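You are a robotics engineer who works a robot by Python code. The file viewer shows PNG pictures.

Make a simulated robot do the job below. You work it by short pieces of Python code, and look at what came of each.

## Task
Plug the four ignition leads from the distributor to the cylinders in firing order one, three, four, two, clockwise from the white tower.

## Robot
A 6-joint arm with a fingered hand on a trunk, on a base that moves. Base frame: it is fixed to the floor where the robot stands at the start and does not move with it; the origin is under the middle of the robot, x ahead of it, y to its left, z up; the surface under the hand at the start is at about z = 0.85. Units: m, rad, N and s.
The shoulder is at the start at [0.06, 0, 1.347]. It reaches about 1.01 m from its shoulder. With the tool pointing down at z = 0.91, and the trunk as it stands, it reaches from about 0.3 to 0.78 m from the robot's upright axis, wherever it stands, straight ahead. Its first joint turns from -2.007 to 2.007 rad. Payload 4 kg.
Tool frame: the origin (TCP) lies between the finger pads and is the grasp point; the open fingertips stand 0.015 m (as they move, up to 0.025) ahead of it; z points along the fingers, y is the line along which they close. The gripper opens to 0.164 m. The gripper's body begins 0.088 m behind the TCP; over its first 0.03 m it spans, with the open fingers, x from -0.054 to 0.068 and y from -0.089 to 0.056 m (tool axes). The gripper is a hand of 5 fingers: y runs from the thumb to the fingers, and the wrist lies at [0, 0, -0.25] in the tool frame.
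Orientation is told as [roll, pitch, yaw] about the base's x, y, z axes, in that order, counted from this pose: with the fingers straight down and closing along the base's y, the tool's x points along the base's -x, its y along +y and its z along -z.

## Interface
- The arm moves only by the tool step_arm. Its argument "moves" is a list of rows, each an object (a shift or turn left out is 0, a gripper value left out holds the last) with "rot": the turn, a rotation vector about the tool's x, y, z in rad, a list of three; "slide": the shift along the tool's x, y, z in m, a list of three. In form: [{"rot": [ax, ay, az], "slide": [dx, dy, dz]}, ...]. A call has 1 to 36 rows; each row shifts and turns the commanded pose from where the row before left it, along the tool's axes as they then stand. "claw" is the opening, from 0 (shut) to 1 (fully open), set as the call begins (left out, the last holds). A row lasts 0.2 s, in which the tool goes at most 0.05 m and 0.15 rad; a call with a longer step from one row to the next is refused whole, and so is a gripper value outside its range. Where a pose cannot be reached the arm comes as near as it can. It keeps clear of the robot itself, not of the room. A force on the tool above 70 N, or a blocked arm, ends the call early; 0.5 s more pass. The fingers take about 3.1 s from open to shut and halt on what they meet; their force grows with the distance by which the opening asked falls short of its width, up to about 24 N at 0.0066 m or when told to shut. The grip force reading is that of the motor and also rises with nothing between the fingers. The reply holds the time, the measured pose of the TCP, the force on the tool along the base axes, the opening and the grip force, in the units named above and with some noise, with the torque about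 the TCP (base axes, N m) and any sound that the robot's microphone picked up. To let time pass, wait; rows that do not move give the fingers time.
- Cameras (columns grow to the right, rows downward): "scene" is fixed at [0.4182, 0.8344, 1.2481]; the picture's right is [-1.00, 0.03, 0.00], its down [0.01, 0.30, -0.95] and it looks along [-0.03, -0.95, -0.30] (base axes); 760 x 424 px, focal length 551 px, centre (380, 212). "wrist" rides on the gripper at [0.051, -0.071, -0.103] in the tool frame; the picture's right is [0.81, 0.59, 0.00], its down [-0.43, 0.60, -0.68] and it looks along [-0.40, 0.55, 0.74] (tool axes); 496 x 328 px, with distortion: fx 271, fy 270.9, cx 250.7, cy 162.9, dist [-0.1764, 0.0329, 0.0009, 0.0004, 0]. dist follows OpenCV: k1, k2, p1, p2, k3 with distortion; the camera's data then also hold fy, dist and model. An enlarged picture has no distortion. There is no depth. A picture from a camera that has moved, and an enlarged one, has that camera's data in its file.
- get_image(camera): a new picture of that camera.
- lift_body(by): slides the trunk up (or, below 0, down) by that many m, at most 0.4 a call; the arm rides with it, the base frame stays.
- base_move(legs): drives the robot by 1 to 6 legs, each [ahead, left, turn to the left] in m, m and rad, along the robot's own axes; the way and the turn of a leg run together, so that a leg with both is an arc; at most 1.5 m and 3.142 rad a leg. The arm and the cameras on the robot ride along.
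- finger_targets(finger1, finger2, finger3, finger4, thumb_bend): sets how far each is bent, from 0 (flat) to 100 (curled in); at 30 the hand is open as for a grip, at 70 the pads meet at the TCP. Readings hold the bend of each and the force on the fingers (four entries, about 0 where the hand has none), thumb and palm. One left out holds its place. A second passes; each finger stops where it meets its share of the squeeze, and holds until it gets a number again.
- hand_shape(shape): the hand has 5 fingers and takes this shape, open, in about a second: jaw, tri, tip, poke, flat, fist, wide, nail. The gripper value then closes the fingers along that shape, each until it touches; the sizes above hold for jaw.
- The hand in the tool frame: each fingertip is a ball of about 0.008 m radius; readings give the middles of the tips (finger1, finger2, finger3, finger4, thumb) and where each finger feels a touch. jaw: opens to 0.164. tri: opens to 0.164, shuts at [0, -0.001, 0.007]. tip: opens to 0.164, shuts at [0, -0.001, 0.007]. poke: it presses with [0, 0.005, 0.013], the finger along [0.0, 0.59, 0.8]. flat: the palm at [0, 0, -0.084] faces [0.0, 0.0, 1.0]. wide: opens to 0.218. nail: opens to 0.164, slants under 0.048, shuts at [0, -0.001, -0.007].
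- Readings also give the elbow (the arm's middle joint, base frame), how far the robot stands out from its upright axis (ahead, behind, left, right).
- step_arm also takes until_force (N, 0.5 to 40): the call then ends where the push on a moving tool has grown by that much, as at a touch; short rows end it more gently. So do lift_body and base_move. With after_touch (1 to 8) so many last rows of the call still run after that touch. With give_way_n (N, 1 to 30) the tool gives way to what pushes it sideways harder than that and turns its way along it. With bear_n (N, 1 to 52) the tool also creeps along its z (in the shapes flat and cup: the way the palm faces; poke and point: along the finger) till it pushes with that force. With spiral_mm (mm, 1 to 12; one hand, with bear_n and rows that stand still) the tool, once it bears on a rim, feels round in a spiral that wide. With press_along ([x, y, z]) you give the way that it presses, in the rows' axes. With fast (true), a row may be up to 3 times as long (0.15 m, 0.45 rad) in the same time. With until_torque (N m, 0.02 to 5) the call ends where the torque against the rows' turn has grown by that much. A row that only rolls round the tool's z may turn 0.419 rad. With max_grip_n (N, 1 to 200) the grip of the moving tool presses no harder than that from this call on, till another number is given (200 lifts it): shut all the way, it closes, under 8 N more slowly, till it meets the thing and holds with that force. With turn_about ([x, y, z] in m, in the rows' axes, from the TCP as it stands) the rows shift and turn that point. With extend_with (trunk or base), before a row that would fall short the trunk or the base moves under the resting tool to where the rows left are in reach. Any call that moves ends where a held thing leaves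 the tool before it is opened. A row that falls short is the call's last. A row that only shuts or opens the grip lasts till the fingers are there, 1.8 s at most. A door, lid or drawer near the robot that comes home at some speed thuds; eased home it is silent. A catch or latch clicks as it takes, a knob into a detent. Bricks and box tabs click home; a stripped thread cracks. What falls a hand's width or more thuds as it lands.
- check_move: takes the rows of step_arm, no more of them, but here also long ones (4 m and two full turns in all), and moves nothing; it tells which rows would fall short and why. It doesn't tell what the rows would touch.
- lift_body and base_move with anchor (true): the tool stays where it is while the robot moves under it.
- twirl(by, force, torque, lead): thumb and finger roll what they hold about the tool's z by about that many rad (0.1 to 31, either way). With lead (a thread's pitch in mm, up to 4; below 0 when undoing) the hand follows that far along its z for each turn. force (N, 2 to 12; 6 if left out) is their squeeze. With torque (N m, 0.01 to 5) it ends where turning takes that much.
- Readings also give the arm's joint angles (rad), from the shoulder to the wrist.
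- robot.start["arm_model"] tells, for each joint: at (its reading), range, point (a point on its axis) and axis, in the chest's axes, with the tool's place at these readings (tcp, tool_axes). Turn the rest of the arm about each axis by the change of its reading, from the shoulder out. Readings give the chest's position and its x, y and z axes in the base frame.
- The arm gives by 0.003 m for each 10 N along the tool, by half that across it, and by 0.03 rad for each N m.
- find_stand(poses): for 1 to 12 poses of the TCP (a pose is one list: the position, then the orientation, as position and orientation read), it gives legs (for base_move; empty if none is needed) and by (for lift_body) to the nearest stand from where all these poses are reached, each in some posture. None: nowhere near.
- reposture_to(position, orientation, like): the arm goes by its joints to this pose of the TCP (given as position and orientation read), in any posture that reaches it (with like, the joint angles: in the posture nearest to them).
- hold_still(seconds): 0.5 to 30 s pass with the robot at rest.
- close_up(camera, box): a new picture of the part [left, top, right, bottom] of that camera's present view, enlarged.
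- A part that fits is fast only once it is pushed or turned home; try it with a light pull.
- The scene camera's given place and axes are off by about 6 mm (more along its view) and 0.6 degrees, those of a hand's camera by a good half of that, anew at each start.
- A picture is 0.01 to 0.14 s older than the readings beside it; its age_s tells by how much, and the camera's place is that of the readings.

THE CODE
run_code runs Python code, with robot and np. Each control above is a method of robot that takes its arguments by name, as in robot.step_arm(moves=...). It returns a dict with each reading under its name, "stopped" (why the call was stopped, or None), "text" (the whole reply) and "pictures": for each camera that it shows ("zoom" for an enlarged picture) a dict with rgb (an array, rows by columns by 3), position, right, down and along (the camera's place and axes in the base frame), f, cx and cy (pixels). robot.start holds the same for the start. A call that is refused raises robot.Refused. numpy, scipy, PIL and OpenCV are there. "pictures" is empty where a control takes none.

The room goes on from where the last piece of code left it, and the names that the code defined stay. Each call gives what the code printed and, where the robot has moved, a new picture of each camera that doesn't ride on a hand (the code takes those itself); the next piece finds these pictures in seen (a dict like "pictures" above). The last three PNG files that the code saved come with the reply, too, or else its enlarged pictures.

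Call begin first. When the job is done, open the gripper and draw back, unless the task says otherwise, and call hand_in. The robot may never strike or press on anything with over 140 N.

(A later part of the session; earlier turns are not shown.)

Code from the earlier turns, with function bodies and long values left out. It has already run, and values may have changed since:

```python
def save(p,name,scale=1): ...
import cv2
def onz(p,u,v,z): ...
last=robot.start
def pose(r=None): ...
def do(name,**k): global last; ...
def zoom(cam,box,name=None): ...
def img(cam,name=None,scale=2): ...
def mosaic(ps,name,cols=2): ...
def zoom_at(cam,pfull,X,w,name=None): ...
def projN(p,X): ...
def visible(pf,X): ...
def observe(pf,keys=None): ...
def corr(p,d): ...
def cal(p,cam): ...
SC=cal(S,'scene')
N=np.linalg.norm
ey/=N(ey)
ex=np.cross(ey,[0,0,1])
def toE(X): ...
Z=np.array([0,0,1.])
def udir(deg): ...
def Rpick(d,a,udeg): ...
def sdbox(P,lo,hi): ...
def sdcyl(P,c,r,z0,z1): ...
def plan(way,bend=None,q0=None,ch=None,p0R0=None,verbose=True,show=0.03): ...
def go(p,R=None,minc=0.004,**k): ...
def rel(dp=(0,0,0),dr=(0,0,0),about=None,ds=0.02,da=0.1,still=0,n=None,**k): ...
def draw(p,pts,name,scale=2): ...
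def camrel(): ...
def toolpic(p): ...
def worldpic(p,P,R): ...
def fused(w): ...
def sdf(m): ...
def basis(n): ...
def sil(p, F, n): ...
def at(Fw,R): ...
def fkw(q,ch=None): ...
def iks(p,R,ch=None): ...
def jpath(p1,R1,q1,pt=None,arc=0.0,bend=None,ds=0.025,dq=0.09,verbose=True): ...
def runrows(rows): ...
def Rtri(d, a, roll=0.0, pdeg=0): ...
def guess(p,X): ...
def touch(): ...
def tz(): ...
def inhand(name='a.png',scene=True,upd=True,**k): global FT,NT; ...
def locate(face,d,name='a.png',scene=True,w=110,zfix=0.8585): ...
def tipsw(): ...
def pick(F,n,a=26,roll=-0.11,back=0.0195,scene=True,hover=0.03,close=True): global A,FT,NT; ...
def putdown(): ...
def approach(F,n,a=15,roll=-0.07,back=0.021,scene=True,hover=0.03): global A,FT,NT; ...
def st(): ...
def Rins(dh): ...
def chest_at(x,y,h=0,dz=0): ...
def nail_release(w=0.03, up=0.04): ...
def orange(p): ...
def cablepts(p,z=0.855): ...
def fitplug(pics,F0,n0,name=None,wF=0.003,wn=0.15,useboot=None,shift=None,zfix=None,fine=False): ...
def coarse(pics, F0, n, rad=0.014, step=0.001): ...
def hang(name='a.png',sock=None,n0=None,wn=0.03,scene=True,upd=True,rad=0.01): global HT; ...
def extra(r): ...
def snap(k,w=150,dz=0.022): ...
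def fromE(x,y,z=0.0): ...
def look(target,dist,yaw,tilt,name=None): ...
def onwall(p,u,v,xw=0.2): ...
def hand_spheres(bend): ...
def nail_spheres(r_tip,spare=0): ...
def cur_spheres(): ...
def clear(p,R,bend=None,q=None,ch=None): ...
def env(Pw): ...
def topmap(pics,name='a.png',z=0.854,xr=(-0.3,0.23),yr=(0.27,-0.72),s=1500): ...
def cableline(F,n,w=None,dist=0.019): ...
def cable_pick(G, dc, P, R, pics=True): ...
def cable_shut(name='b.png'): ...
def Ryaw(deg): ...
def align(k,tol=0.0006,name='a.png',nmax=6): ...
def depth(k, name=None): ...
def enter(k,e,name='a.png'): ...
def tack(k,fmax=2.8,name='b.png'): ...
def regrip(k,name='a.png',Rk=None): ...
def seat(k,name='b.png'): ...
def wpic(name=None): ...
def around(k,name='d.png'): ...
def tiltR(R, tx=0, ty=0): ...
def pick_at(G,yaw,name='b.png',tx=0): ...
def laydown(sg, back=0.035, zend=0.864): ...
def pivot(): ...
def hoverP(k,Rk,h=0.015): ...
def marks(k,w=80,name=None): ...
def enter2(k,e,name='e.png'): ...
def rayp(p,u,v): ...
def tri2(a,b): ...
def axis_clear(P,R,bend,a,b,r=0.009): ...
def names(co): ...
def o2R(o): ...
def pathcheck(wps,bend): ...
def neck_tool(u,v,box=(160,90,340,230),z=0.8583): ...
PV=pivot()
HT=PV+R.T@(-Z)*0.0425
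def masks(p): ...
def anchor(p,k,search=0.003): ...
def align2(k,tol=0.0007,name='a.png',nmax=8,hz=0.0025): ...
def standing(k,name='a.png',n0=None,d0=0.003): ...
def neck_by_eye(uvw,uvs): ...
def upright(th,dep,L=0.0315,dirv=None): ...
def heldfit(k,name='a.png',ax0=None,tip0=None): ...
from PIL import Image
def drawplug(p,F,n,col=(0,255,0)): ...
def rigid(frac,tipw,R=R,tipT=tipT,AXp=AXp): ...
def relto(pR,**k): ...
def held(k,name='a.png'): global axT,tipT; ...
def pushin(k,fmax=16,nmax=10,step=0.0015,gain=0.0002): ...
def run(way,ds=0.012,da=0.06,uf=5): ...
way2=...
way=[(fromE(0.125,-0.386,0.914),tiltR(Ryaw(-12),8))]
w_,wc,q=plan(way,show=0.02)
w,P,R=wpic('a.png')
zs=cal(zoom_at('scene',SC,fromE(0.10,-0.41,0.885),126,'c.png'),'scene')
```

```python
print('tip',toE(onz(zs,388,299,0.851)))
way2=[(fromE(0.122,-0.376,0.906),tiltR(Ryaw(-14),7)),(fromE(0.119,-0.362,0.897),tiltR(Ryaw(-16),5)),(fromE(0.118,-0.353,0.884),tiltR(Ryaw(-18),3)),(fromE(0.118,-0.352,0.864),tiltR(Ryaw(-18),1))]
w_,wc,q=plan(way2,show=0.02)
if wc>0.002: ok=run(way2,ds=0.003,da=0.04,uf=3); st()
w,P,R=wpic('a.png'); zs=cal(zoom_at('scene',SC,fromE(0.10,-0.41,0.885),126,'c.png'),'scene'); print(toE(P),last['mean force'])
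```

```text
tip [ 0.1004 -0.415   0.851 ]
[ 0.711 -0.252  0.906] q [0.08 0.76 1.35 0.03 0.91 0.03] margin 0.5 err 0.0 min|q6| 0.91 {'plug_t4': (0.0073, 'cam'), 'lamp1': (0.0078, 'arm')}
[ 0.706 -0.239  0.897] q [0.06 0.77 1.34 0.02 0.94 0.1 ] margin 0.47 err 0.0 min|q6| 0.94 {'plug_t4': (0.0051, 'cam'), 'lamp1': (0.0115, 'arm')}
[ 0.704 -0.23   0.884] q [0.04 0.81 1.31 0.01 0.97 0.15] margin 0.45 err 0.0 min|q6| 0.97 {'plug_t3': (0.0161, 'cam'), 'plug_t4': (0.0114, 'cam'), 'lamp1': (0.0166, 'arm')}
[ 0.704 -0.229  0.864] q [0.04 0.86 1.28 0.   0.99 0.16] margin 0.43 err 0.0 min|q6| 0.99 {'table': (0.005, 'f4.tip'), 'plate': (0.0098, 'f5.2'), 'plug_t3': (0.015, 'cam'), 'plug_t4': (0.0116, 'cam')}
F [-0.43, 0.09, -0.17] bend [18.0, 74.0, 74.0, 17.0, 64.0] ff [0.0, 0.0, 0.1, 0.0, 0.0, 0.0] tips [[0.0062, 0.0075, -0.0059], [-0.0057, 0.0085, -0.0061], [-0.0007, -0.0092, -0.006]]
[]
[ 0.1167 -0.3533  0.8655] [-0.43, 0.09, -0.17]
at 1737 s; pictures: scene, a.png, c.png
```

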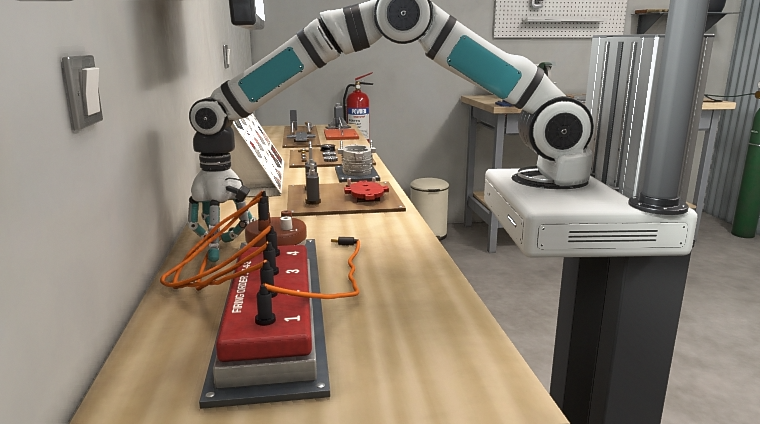

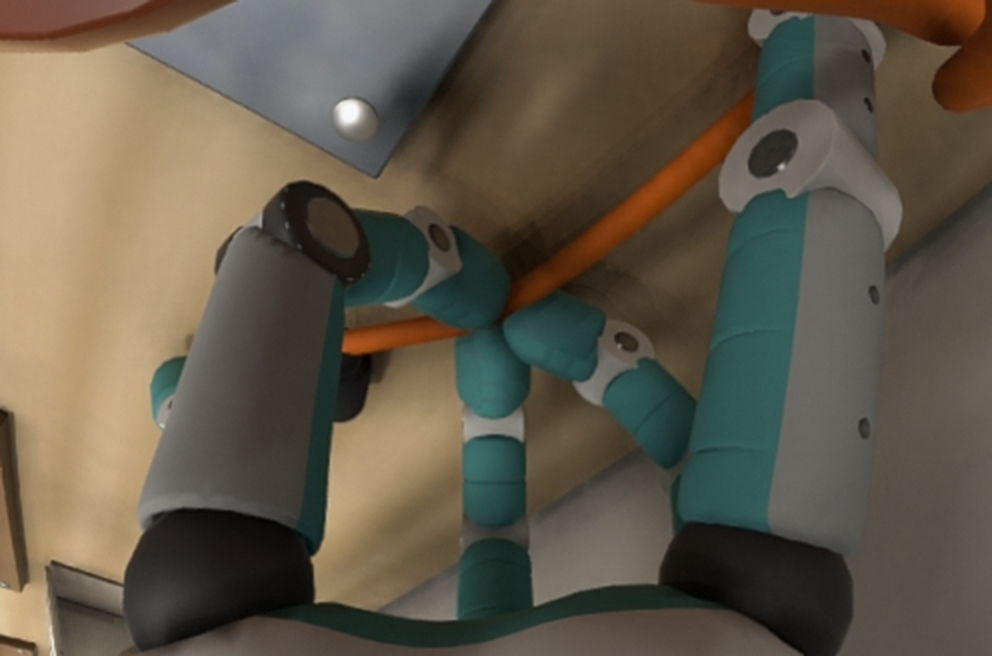

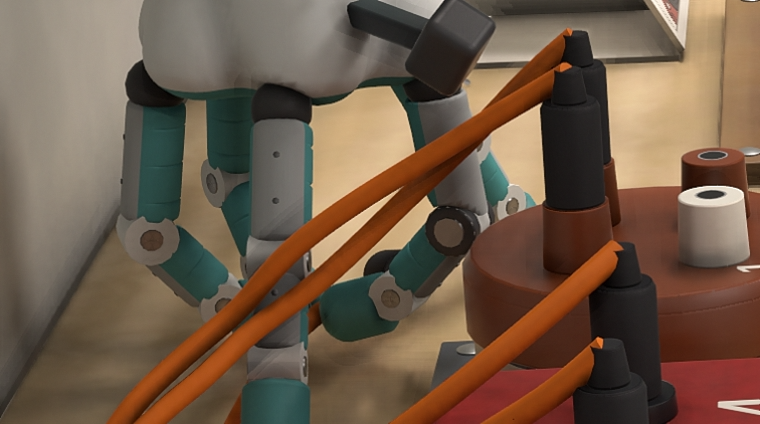

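```python
r=rel(-Z*0.004,ds=0.002,until_force=2)
r=do('step_arm',moves=[{}]*4,claw=0.011/0.164); r=do('hold_still',seconds=1.0); p1=img('wrist')
r=do('step_arm',moves=[{}]*4,claw=0.022/0.164); r=do('hold_still',seconds=1.0); p2=img('wrist')
way=[(fromE(0.120,-0.358,0.880),tiltR(Ryaw(-18),3)),(fromE(0.122,-0.42,0.890),tiltR(Ryaw(-5),7))]
w_,wc,q=plan(way,show=0.02); assert wc>0.003
ok=run(way,ds=0.006,da=0.05,uf=3.5); do('hold_still',seconds=1.0)
w,P,R=wpic('a.png'); zoom('scene',[150,150,390,310],'c.png'); print(toE(P)); mosaic([p1,p2],'b.png',2)
def cabline(w,y0=-0.42,y1=-0.30,xmin=0.05):
    C=toE(cablepts(w,0.8555))
    for y in np.arange(y0,y1,0.01):
        k=(np.abs(C[:,1]-y)<0.002)&(C[:,0]>xmin)
        if k.sum(): print(round(y,3),C[k,0].mean().round(4),np.ptp(C[k,0]).round(4))
cabline(w)
```

```text
[ 0.707 -0.235  0.88 ] q [0.05 0.82 1.3  0.01 0.96 0.14] margin 0.45 err 0.0 min|q6| 0.96 {'plug_t4': (0.0113, 'cam'), 'lamp1': (0.0185, 'arm')}
[ 0.716 -0.296  0.89 ] q [ 0.15  0.8   1.31  0.04  0.91 -0.2 ] margin 0.47 err 0.0 min|q6| 0.91 {'plug_t4': (0.0053, 'cam'), 'lamp1': (0.0189, 'arm')}
[ 0.121  -0.4185  0.8909]
-0.39 0.0982 0.0076
-0.38 0.1023 0.0108
-0.37 0.1079 0.0106
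-0.36 0.1129 0.0099
-0.35 0.1163 0.0092
-0.34 0.1188 0.0092
-0.33 0.121 0.0092
-0.32 0.1233 0.0091
at 1747 s; pictures: scene, a.png, c.png, b.png
```

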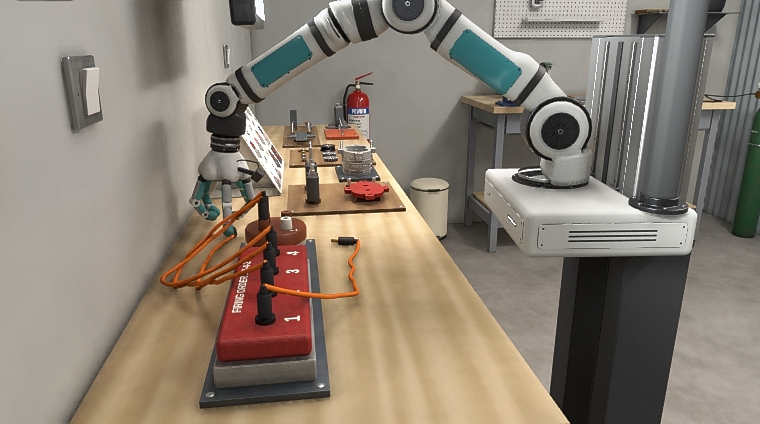

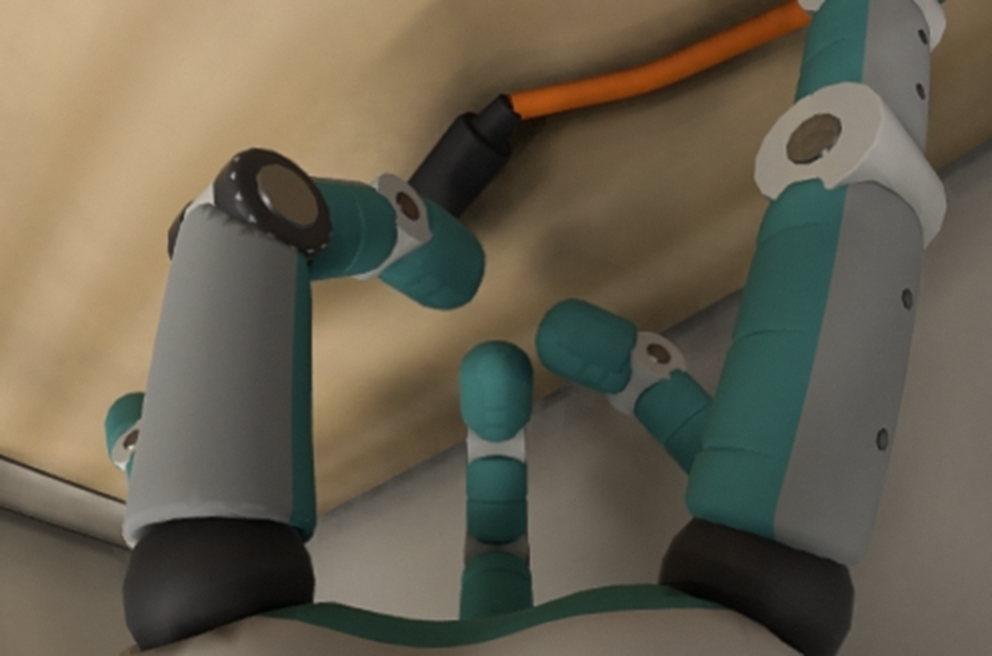

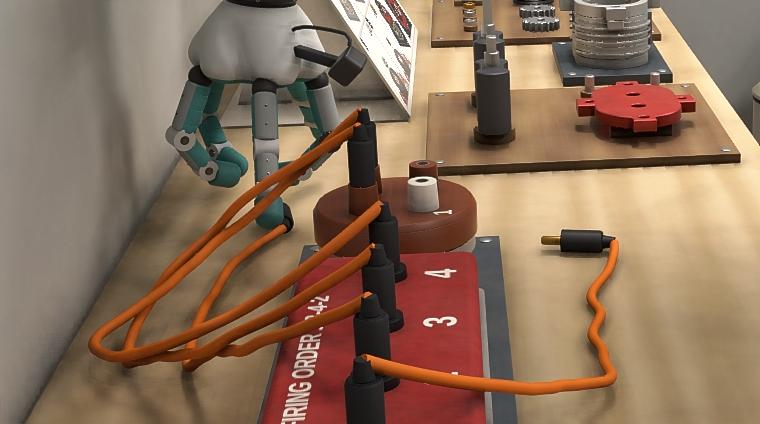

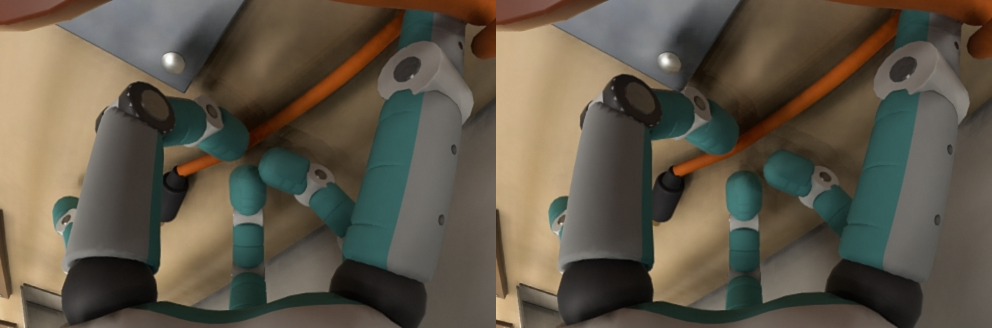

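```python
zz=zoom('wrist',[200,10,370,122]); P,R=fused(zz); zz=worldpic(zz,P,R); s_=496/170
NK=onz(zz,(511/2-200)*s_,(106/2-10)*s_,0.8583); print('neck',toE(NK)); save(zz,'a.png')
C=cablepts(zz,0.8565); rr=N((C-NK)[:,:2],axis=1)
for r0_ in(0.005,0.01,0.015,0.02,0.025,0.03):
    k=np.abs(rr-r0_)<0.0015; m=C[k].mean(0); d=m-NK; print(r0_,toE(m),np.degrees(np.arctan2(d@ex,-d@ey)).round(1))
way=[(fromE(0.07,-0.46,0.91),tiltR(Ryaw(10),10)),(fromE(0.065,-0.46,0.91),tiltR(Ryaw(80),9)),(fromE(0.065,-0.46,0.91),tiltR(Ryaw(150),9)),(fromE(0.09,-0.41,0.888),tiltR(Ryaw(151),6)),(fromE(0.103,-0.376,0.880),tiltR(Ryaw(151),4))]
w_,wc,q=plan(way,show=0.02)
```

```text
neck [ 0.0929 -0.3866  0.8583]
0.005 [ 0.0975 -0.3857  0.8565] 101.8
0.01 [ 0.1012 -0.3819  0.8565] 119.6
0.015 [ 0.1039 -0.3767  0.8565] 132.3
0.02 [ 0.1064 -0.372   0.8565] 137.3
0.025 [ 0.1089 -0.3675  0.8565] 140.1
0.03 [ 0.1113 -0.363   0.8565] 142.1
[ 0.668 -0.342  0.91 ] q [ 0.24  0.65  1.53  0.09  0.8  -0.58] margin 0.55 err 0.0 min|q6| 0.8 {}
[ 0.663 -0.342  0.91 ] q [ 0.24  0.64  1.53  0.08  0.82 -1.8 ] margin 0.6 err 0.0 min|q6| 0.8 {}
[ 0.663 -0.342  0.91 ] q [ 0.24  0.64  1.53  0.08  0.82 -3.02] margin -0.02 err 0.0 min|q6| 0.82 {}
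[ 0.683 -0.29   0.888] q [ 0.15  0.73  1.45  0.04  0.86 -2.92] margin 0.02 err 0.0 min|q6| 0.83 {}
[ 0.692 -0.255  0.88 ] q [ 0.08  0.77  1.39  0.02  0.91 -2.84] margin 0.12 err 0.0 min|q6| 0.89 {}
at 1747 s; pictures: a.png
```

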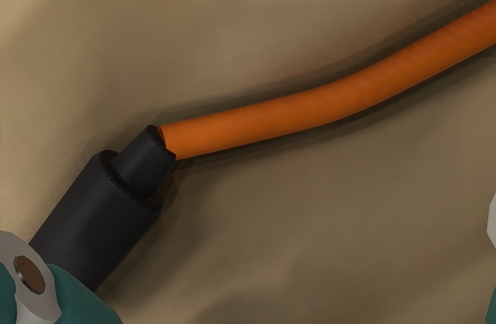

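```python
way=[(fromE(0.07,-0.46,0.91),tiltR(Ryaw(10),10)),(fromE(0.065,-0.46,0.91),tiltR(Ryaw(75),9)),(fromE(0.065,-0.46,0.91),tiltR(Ryaw(135),9)),(fromE(0.088,-0.41,0.888),tiltR(Ryaw(144),6)),(fromE(0.103,-0.376,0.880),tiltR(Ryaw(147),4))]
w_,wc,q=plan(way,show=0.025); assert wc>0.008 and w_>0.05
ok=run(way,ds=0.008,da=0.1,uf=4); do('hold_still',seconds=1.0)
w,P,R=wpic('a.png'); zoom('scene',[150,150,390,310],'c.png'); print(toE(P))
```

```text
[ 0.668 -0.342  0.91 ] q [ 0.24  0.65  1.53  0.09  0.8  -0.58] margin 0.55 err 0.0 min|q6| 0.8 {'dist': (0.0217, 'f1.tip'), 'lamp1': (0.0226, 'arm')}
[ 0.663 -0.342  0.91 ] q [ 0.24  0.64  1.53  0.08  0.82 -1.71] margin 0.6 err 0.0 min|q6| 0.8 {}
[ 0.663 -0.342  0.91 ] q [ 0.24  0.64  1.53  0.08  0.82 -2.76] margin 0.24 err 0.0 min|q6| 0.82 {}
[ 0.681 -0.29   0.888] q [ 0.15  0.72  1.46  0.04  0.86 -2.79] margin 0.21 err 0.0 min|q6| 0.83 {}
[ 0.692 -0.255  0.88 ] q [ 0.08  0.77  1.39  0.02  0.91 -2.77] margin 0.22 err 0.0 min|q6| 0.88 {'wall': (0.0158, 'f4.tip'), 'plate': (0.0229, 'f3.2'), 'lamp1': (0.0249, 'arm')}
[ 0.1027 -0.3764  0.8806]
at 1762 s; pictures: scene, a.png, c.png
```

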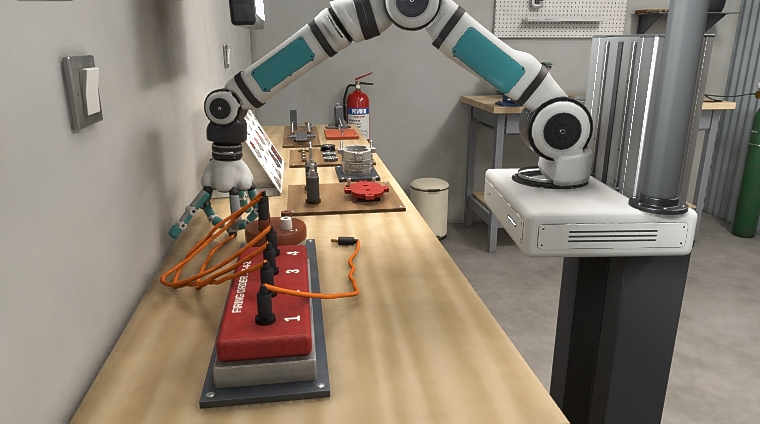

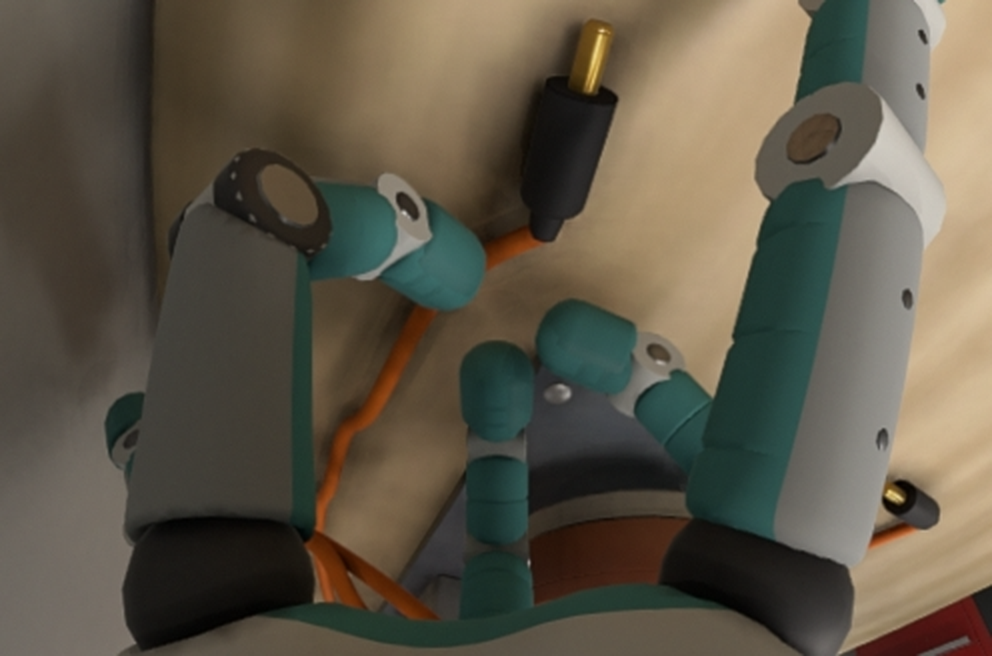

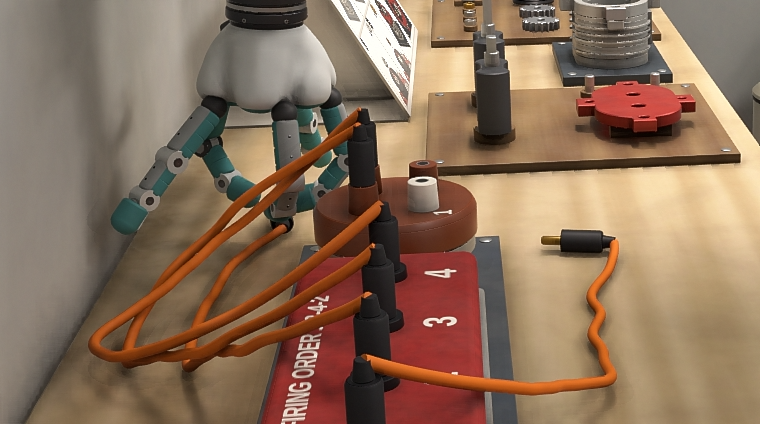

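```python
f0=onz(w,580/2,92/2,0.8585); nk0=onz(w,543/2,236/2,0.8585); d0=(f0-nk0)/N(f0-nk0)
F,n,P,R=locate(f0,d0,'a.png',scene=False,w=130)
G,dc=cableline(F,n,dist=0.019); print(toE(G),np.degrees(np.arctan2(-(dc@ex),dc@ey)))
zz=zoom('wrist',[200,80,330,166]); P,R=fused(zz); zz=worldpic(zz,P,R)
im=np.ascontiguousarray(np.asarray(zz['rgb']).astype(np.uint8))
for X in (G*[1,1,0]+Z*0.857,F-n*0.0425):
    uv=projN(zz,X); cv2.drawMarker(im,(int(uv[0]),int(uv[1])),(0,255,0),cv2.MARKER_CROSS,10,1)
Image.fromarray(im).save('b.png')
```

```text
face [ 0.6978 -0.3065  0.8584] n [ 0.2819 -0.9565  0.0756] E [ 0.1032 -0.4283  0.8584] [(22, 21)] 0.105 []
neck [ 0.0958 -0.3864  0.8584] cable dir E [0.7  0.72] pts 231 smax 0.018
[ 0.1091 -0.3728  0.8584] 135.69737169914583
at 1762 s; pictures: a.png, b.png
```

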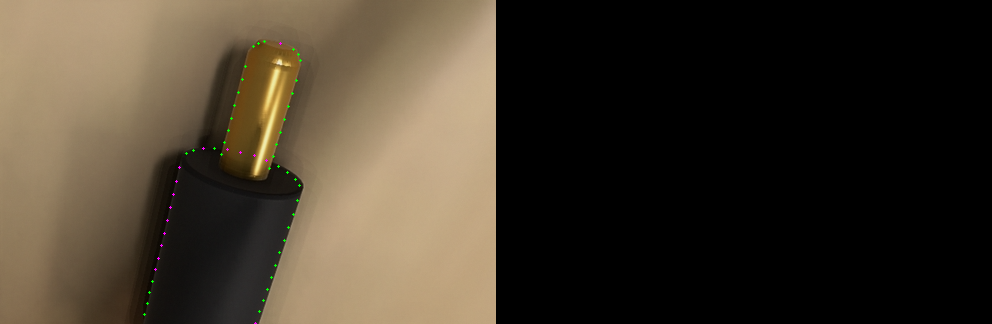

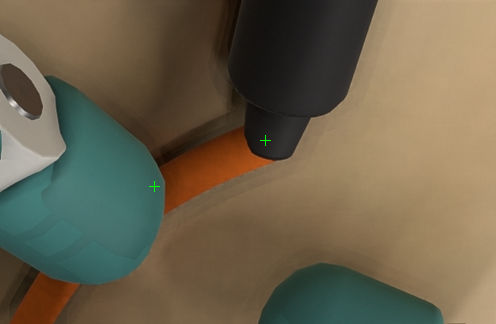

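```python
G=fromE(0.1068,-0.3705,0.8565)
pick_at(G,147,tx=1)
```

```text
[ 0.694 -0.248  0.875] q [ 0.07  0.82  1.32  0.    0.99 -2.75] margin 0.25 err 0.0 min|q6| 0.99 {'wall': (0.0126, 'f4.tip')}
[ 0.694 -0.248  0.857] q [ 0.07  0.85  1.32  0.    0.96 -2.75] margin 0.25 err 0.0 min|q6| 0.96 {'table': (0.0043, 'f1.tip'), 'wall': (0.0126, 'f4.tip'), 'plate': (0.0079, 'f3.2')}
F [0.28, -0.02, 1.25] bend [0.0, 71.0, 71.0, 0.0, 59.0] ff [0.0, 1.0, 0.0, 0.0, 0.0, 0.0] tips [[0.0111, 0.0149, -0.0083], [-0.0115, 0.015, -0.0085], [-0.0005, -0.0192, -0.0078]]
['touch: [-, [0.0116, 0.0153, -0.0004], -, -, -]']
z 0.8502628817376106 off [-0.0004  0.0001 -0.0013]
at 1767 s; pictures: scene, b.png
```

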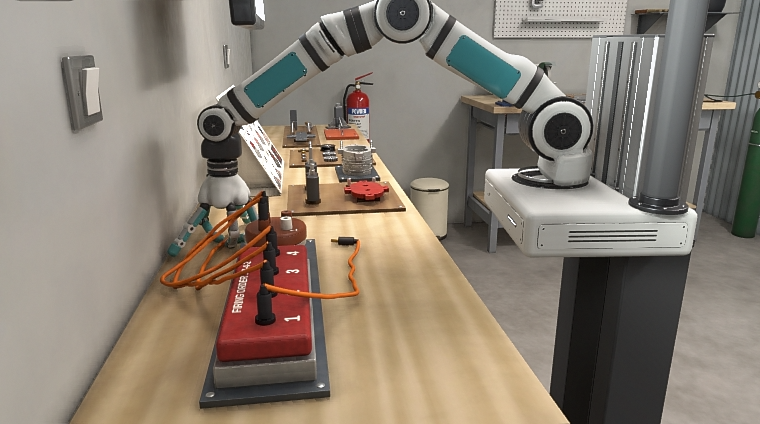

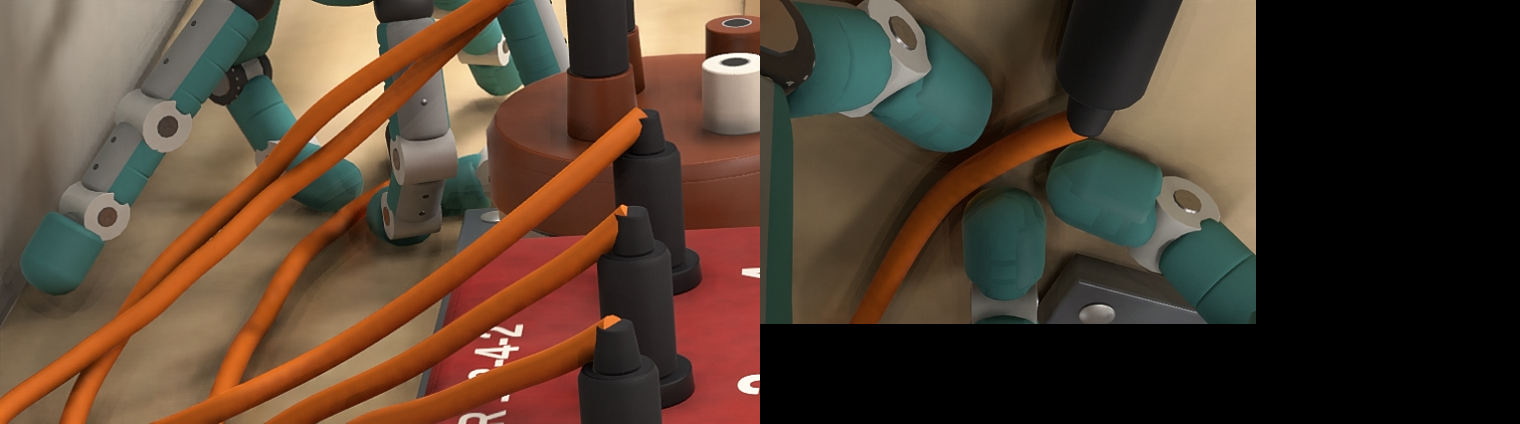

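```python
X,P,R=neck_tool(1086-760,128); print(X); print(PV,HT)
```

```text
[ 0.0204 -0.0003 -0.0082]
[ 0.0248 -0.0011 -0.0084] [0.0281 0.0029 0.0329]
at 1767 s; pictures: 2734_zoom.png
```

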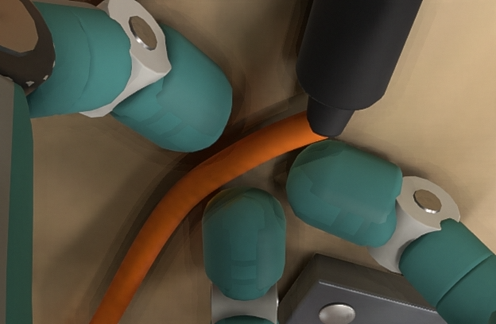

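```python
cable_shut(); zoom('scene',[150,150,390,310],'c.png')
```

```text
F [0.41, 0.15, 6.73] bend [13.0, 74.0, 73.0, 18.0, 64.0] ff [3.9, 0.1, 0.0, 3.1, 0.0, 0.0] tips [[0.0068, 0.0071, -0.0077], [-0.0067, 0.0083, -0.0073], [-0.0001, -0.0089, -0.0057]]
['touch: [[0.1036, -0.0326, 0.0027], -, -, [-0.1004, -0.0317, 0.0042], -]']
z 0.8529674475957452 grip 18.1 0.0021
F [0.05, -0.24, -0.22] bend [18.0, 74.0, 73.0, 27.0, 64.0] ff [0.0, 0.0, 0.1, 0.1, 0.1, 0.0] tips [[0.0068, 0.0071, -0.0077], [-0.0071, 0.0087, -0.0058], [-0.0001, -0.0089, -0.0057]]
[]
grip 17.8 0.0021
at 1773 s; pictures: scene, b.png, c.png
```

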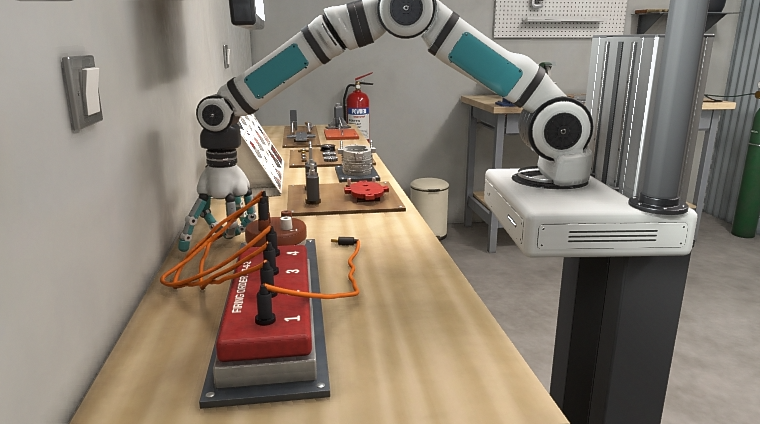

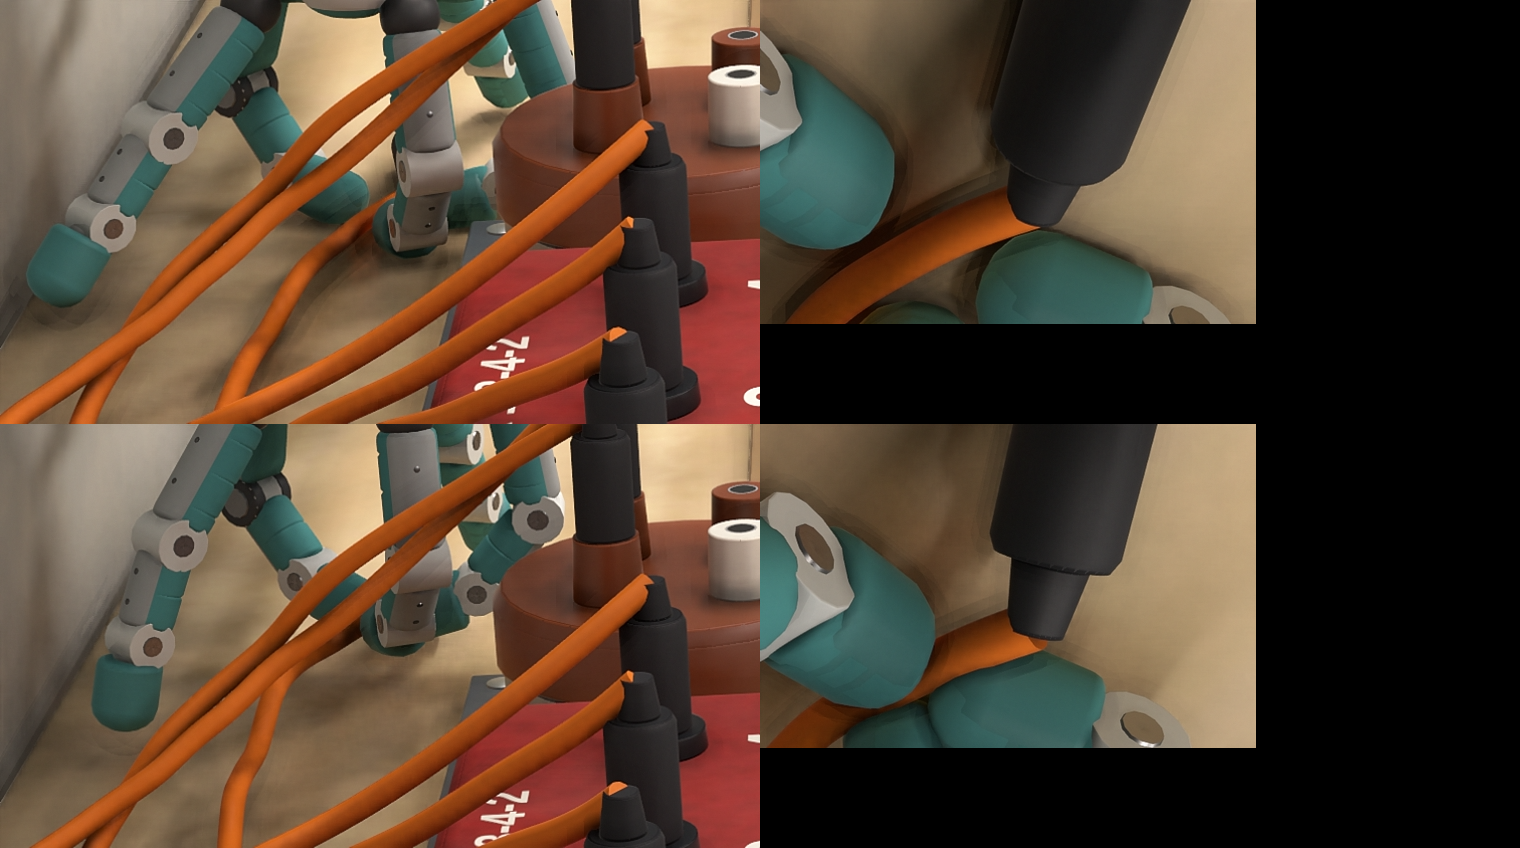

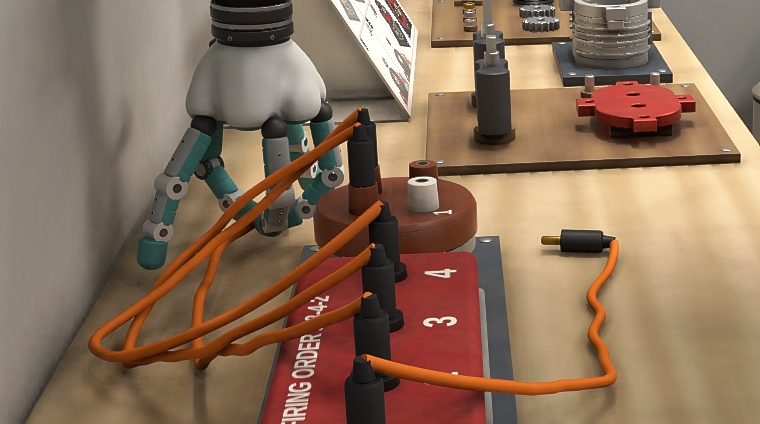

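```python
PV=np.array([0.021,-0.001,-0.006])
Rk=tiltR(Ryaw(70),13,4)
way=[(fromE(0.095,-0.378,0.90),tiltR(Ryaw(135),7)),(fromE(0.07,-0.378,0.935),tiltR(Ryaw(115),13)),(fromE(0.04,-0.368,0.975),tiltR(Ryaw(100),19,2)),(fromE(0.012,-0.35,1.003),tiltR(Ryaw(85),22,3)),(fromE(0.0,-0.32,1.008),tiltR(Ryaw(75),18,4)),(hoverP('t2',Rk,0.012),Rk),(hoverP('t2',Rk,-0.011),Rk)]
w_,wc,q=plan(way,show=0.03); print(toE(way[-2][0]))
```

```text
[ 0.684 -0.257  0.9  ] q [ 0.1   0.69  1.47  0.03  0.86 -2.59] margin 0.33 err 0.0 min|q6| 0.86 {'table': (0.0191, 'f1.tip'), 'wall': (0.025, 'f4.2'), 'plate': (0.0295, 'f3.2'), 'lamp1': (0.0208, 'arm')}
[ 0.659 -0.26   0.935] q [ 0.11  0.53  1.66  0.08  0.73 -2.29] margin 0.49 err 0.0 min|q6| 0.73 {'wall': (0.0298, 'f4.tip'), 'lamp1': (0.0198, 'arm')}
[ 0.628 -0.254  0.975] q [ 0.1   0.34  1.86  0.06  0.61 -2.01] margin 0.65 err 0.0 min|q6| 0.61 {'lamp1': (0.0252, 'arm')}
[ 0.598 -0.239  1.003] q [ 0.07  0.2   1.98  0.04  0.57 -1.7 ] margin 0.51 err 0.0 min|q6| 0.57 {}
[ 0.583 -0.21   1.008] q [-0.    0.18  1.98 -0.05  0.66 -1.38] margin 0.49 err 0.0 min|q6| 0.62 {'plug_t4': (0.0223, 'f3.2')}
[ 0.581 -0.185  1.008] q [-0.06  0.22  1.91 -0.08  0.78 -1.23] margin 0.51 err 0.0 min|q6| 0.72 {'plug_t3': (0.0284, 'f2.2'), 'plug_t4': (0.0166, 'f3.tip'), 'lamp1': (0.0173, 'wrist')}
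[ 0.581 -0.185  0.985] q [-0.06  0.25  1.93 -0.08  0.73 -1.22] margin 0.57 err 0.0 min|q6| 0.73 {'plug_t3': (0.0162, 'f3.1'), 'plug_t4': (-0.0039, 'f3.2'), 'lamp1': (0.0275, 'wrist')}
[ 0.0006 -0.2946  1.0084]
at 1773 s; pictures: none, as the robot has not moved
```

```python
ok=run(way[:3],ds=0.005,da=0.04,uf=2.5); st()
w,P,R=wpic('a.png'); zoom('scene',[150,120,390,280],'c.png'); print(toE(P))
```

```text
F [-0.18, 0.14, -0.74] bend [18.0, 74.0, 73.0, 27.0, 64.0] ff [0.1, 0.1, 0.1, 0.0, 0.1, 0.0] tips [[0.0068, 0.0071, -0.0077], [-0.0071, 0.0087, -0.0058], [-0.0001, -0.0089, -0.0057]]
[]
[ 0.0405 -0.3678  0.9748]
at 1781 s; pictures: scene, a.png, c.png
```

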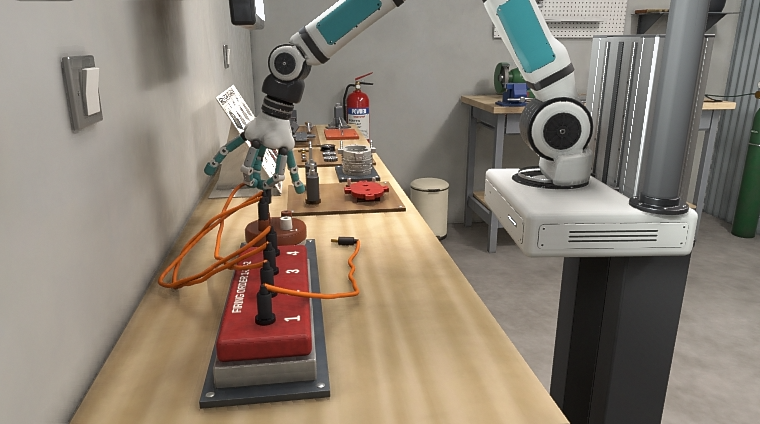

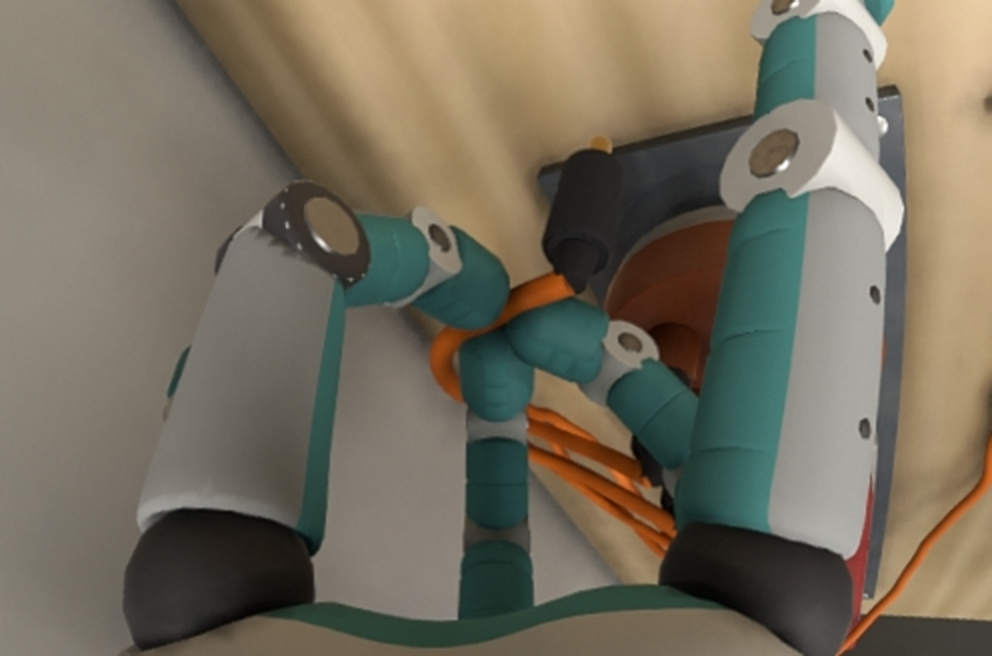

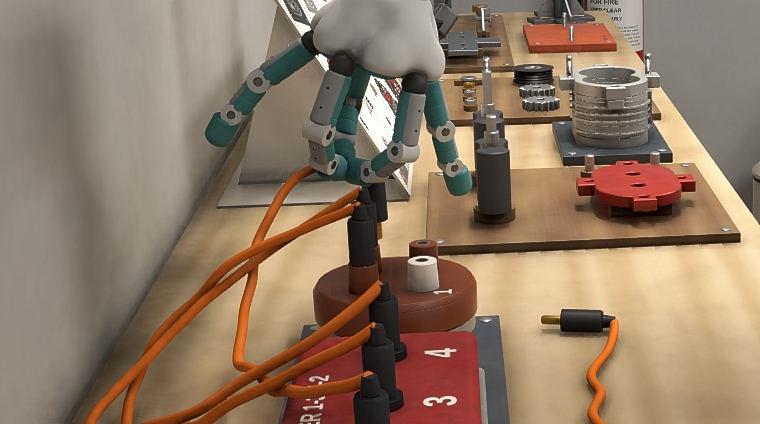

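```python
ok=run(way[3:5],ds=0.004,da=0.04,uf=2.5); do('hold_still',seconds=2); print(last['mean force'])
P,R=pose(); HT=PV+R.T@(-Z)*0.0425
h=hang('a.png',None,wn=0.03); PV=pivot(); print('PV',PV)
zoom('scene',[150,120,390,280],'c.png'); img('wrist','b.png')
```

```text
[-0.15, 0.01, -0.39]
face [ 0.5598 -0.2102  0.9659] n [-0.0116 -0.0686 -0.9976] tool [ 0.0345 -0.0041  0.0328] [(21, 32), (0, 40)] 0.099 [ 0.1  0.  -0.7  0.5] 
PV [ 0.021  -0.0036 -0.0075]
at 1794 s; pictures: scene, a.png, c.png, b.png
```

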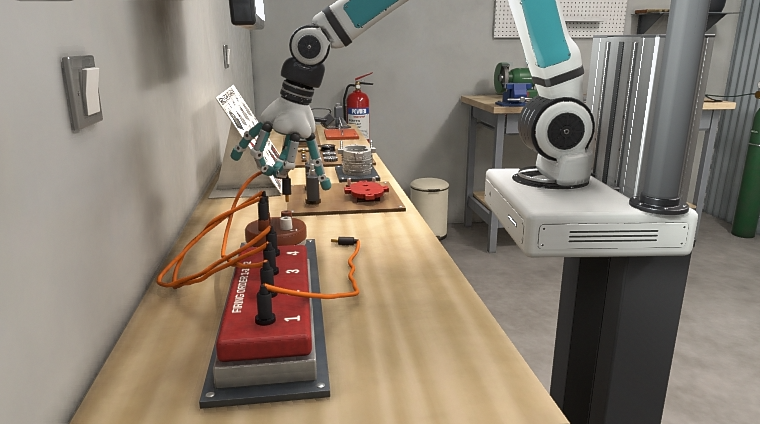

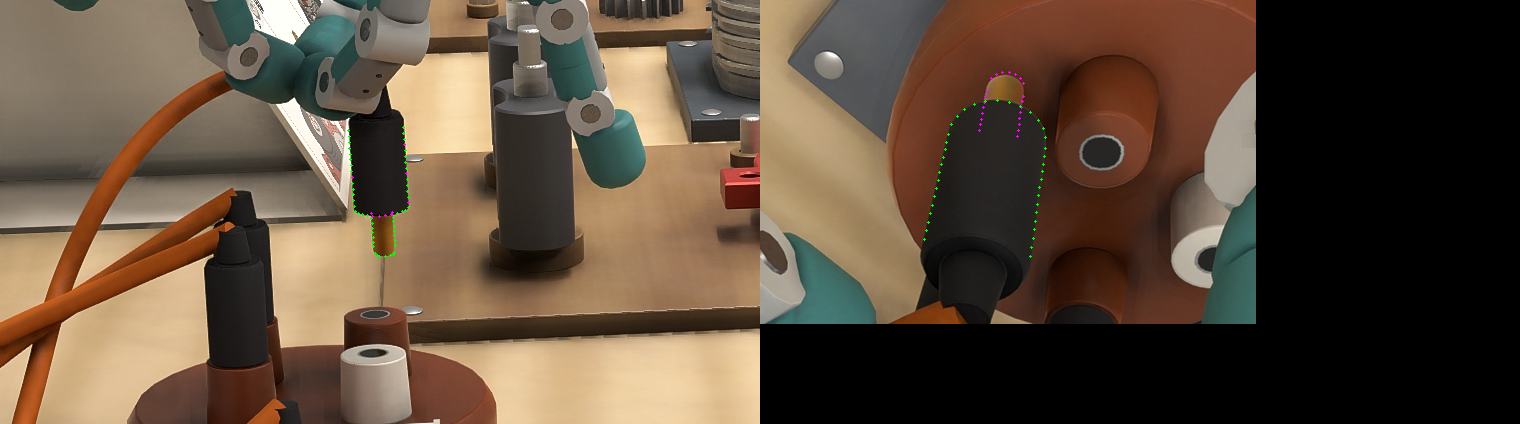

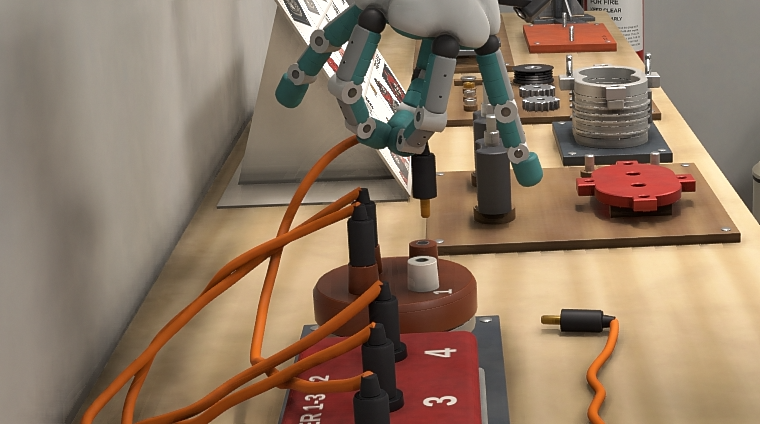

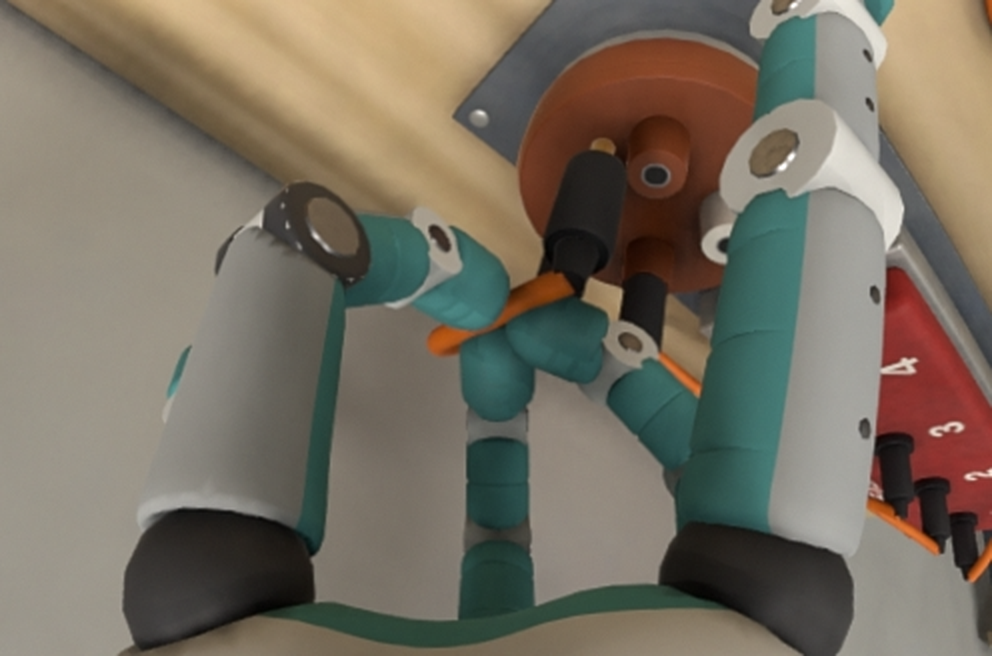

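```python
Rk=tiltR(Ryaw(70),14,4)
w_,wc,q=plan([(hoverP('t2',Rk,0.011),Rk)],show=0.03); assert wc>0.008
ok=run([(hoverP('t2',Rk,0.011),Rk)],ds=0.003,da=0.03,uf=2.5); do('hold_still',seconds=2)
P,R=pose(); HT=PV+R.T@(-Z)*0.0425
h=hang('a.png','t2',wn=0.03); PV=pivot(); print('PV',PV)
```

```text
[ 0.582 -0.183  1.006] q [-0.06  0.22  1.92 -0.08  0.76 -1.22] margin 0.52 err 0.0 min|q6| 0.71 {'plug_t3': (0.0255, 'f2.2'), 'plug_t4': (0.0144, 'f3.tip'), 'lamp1': (0.0217, 'wrist')}
face [ 0.5579 -0.1783  0.9678] n [ 0.0042 -0.0191 -0.9998] tool [ 0.0314 -0.0031  0.0346] [(21, 35), (0, 39)] 0.087 [-0.1 -0.   0.1 -0.1] ('tip off mm', array([-1.6,  2.3, 13.1]), [array([-0.21,  1.28]), array([-0.02, -0.05])])
PV [ 0.0207 -0.0023 -0.0065]
at 1799 s; pictures: scene, a.png
```

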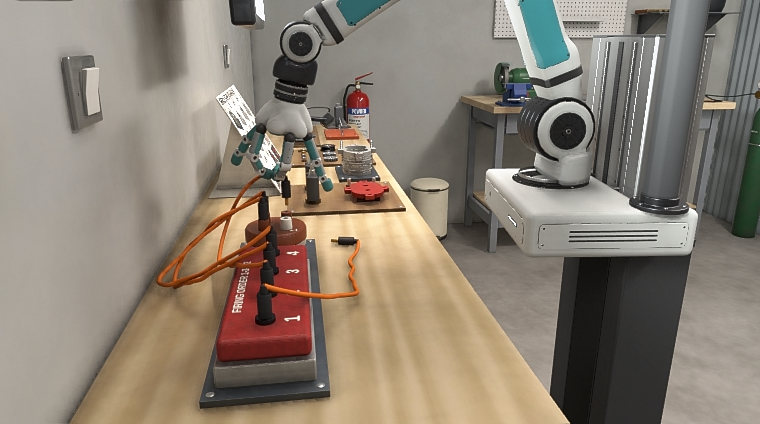

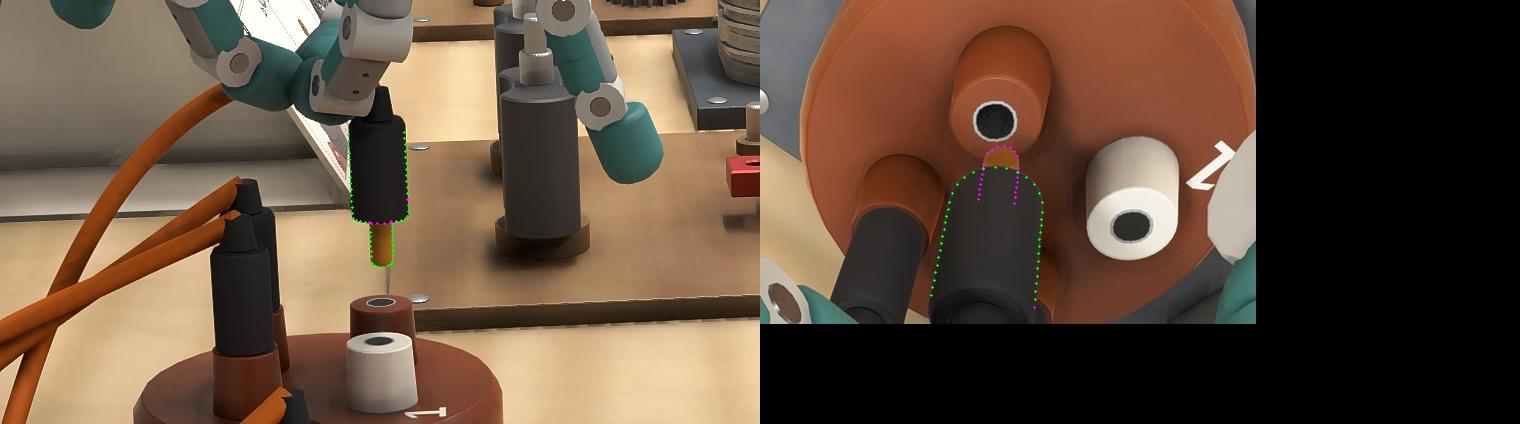

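```python
e=align2('t2'); print(np.round(e*1e3,2)); PV=pivot(); print(PV)
Image.fromarray(marks('t2')).save('c.png')
```

```text
face [ 0.5575 -0.1778  0.9682] n [-0.0049 -0.0071 -1.    ] tool [ 0.0318 -0.0027  0.0342] [(21, 36), (0, 39)] 0.097 [-0.  -0.   0.1 -0.1] ('tip off mm', array([-2.1,  3. , 13.4]), [array([-0.22,  1.29]), None])
face [ 0.5575 -0.1777  0.9682] n [-0.0044 -0.0074 -1.    ] tool [ 0.0318 -0.0026  0.0342] [(21, 36), (0, 39)] 0.094 [-0. -0.  0. -0.] ('tip off mm', array([-2.1,  3. , 13.4]), [array([-0.24,  1.27]), None])
face [ 0.5597 -0.1805  0.9678] n [-0.0068 -0.0057 -1.    ] tool [ 0.0336 -0.0021  0.0347] [(21, 37), (0, 36)] 0.114 [-0. -0.  0. -0.] ('tip off mm', array([ 0. ,  0.2, 13. ]), [array([-1.98,  2.12]), None])
face [ 0.5597 -0.1804  0.9678] n [-0.0067 -0.0019 -1.    ] tool [ 0.0336 -0.002   0.0346] [(21, 35), (0, 38)] 0.1 [-0.  -0.   0.1 -0.1] ('tip off mm', array([ 0. ,  0.4, 13.1]), [array([-1.95,  2.12]), None])
face [ 0.5587 -0.1786  0.9572] n [-0.0173  0.0256 -0.9995] tool [ 0.0331 -0.0003  0.0327] [(18, 36), (0, 40)] 0.153 [-0.2 -0.1  0.4 -0.3] ('tip off mm', array([-1.1,  2.6,  2.5]), [array([-1.45,  0.09]), None])
face [ 0.5595 -0.1798  0.9569] n [-0.0016 -0.0072 -1.    ] tool [ 0.0321 -0.0013  0.0333] [(21, 33), (0, 40)] 0.093 [ 0.  0. -0.  0.] ('tip off mm', array([-0.1,  0.9,  2.2]), [array([-1.36,  0.05]), None])
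face [ 0.5594 -0.1796  0.957 ] n [-0.0038 -0.0033 -1.    ] tool [ 0.0323 -0.0011  0.0332] [(21, 35), (0, 40)] 0.094 [ 0.  0. -0.  0.] ('tip off mm', array([-0.2,  1.1,  2.2]), [array([-1.38,  0.05]), None])
face [ 0.5594 -0.1797  0.957 ] n [-0.004  -0.0045 -1.    ] tool [ 0.0323 -0.0012  0.0332] [(21, 35), (0, 40)] 0.096 [ 0. -0.  0.  0.] ('tip off mm', array([-0.2,  1. ,  2.2]), [array([-1.36,  0.07]), None])
face [ 0.5593 -0.181   0.9577] n [-0.0039 -0.006  -1.    ] tool [ 0.0324 -0.0015  0.033 ] [(21, 35), (0, 40)] 0.113 [-0. -0.  0. -0.] ('tip off mm', array([-0.3, -0.2,  2.9]), [array([-1.41,  0.21]), None])
face [ 0.5593 -0.1809  0.9577] n [-0.0039 -0.0053 -1.    ] tool [ 0.0324 -0.0014  0.033 ] [(21, 35), (0, 39)] 0.11 [-0.  -0.   0.1 -0.1] ('tip off mm', array([-0.3, -0.2,  2.9]), [array([-1.43,  0.19]), None])
[-0.29 -0.22  2.93]
[ 0.0217 -0.0007 -0.0082]
at 1820 s; pictures: scene, a.png, c.png
```

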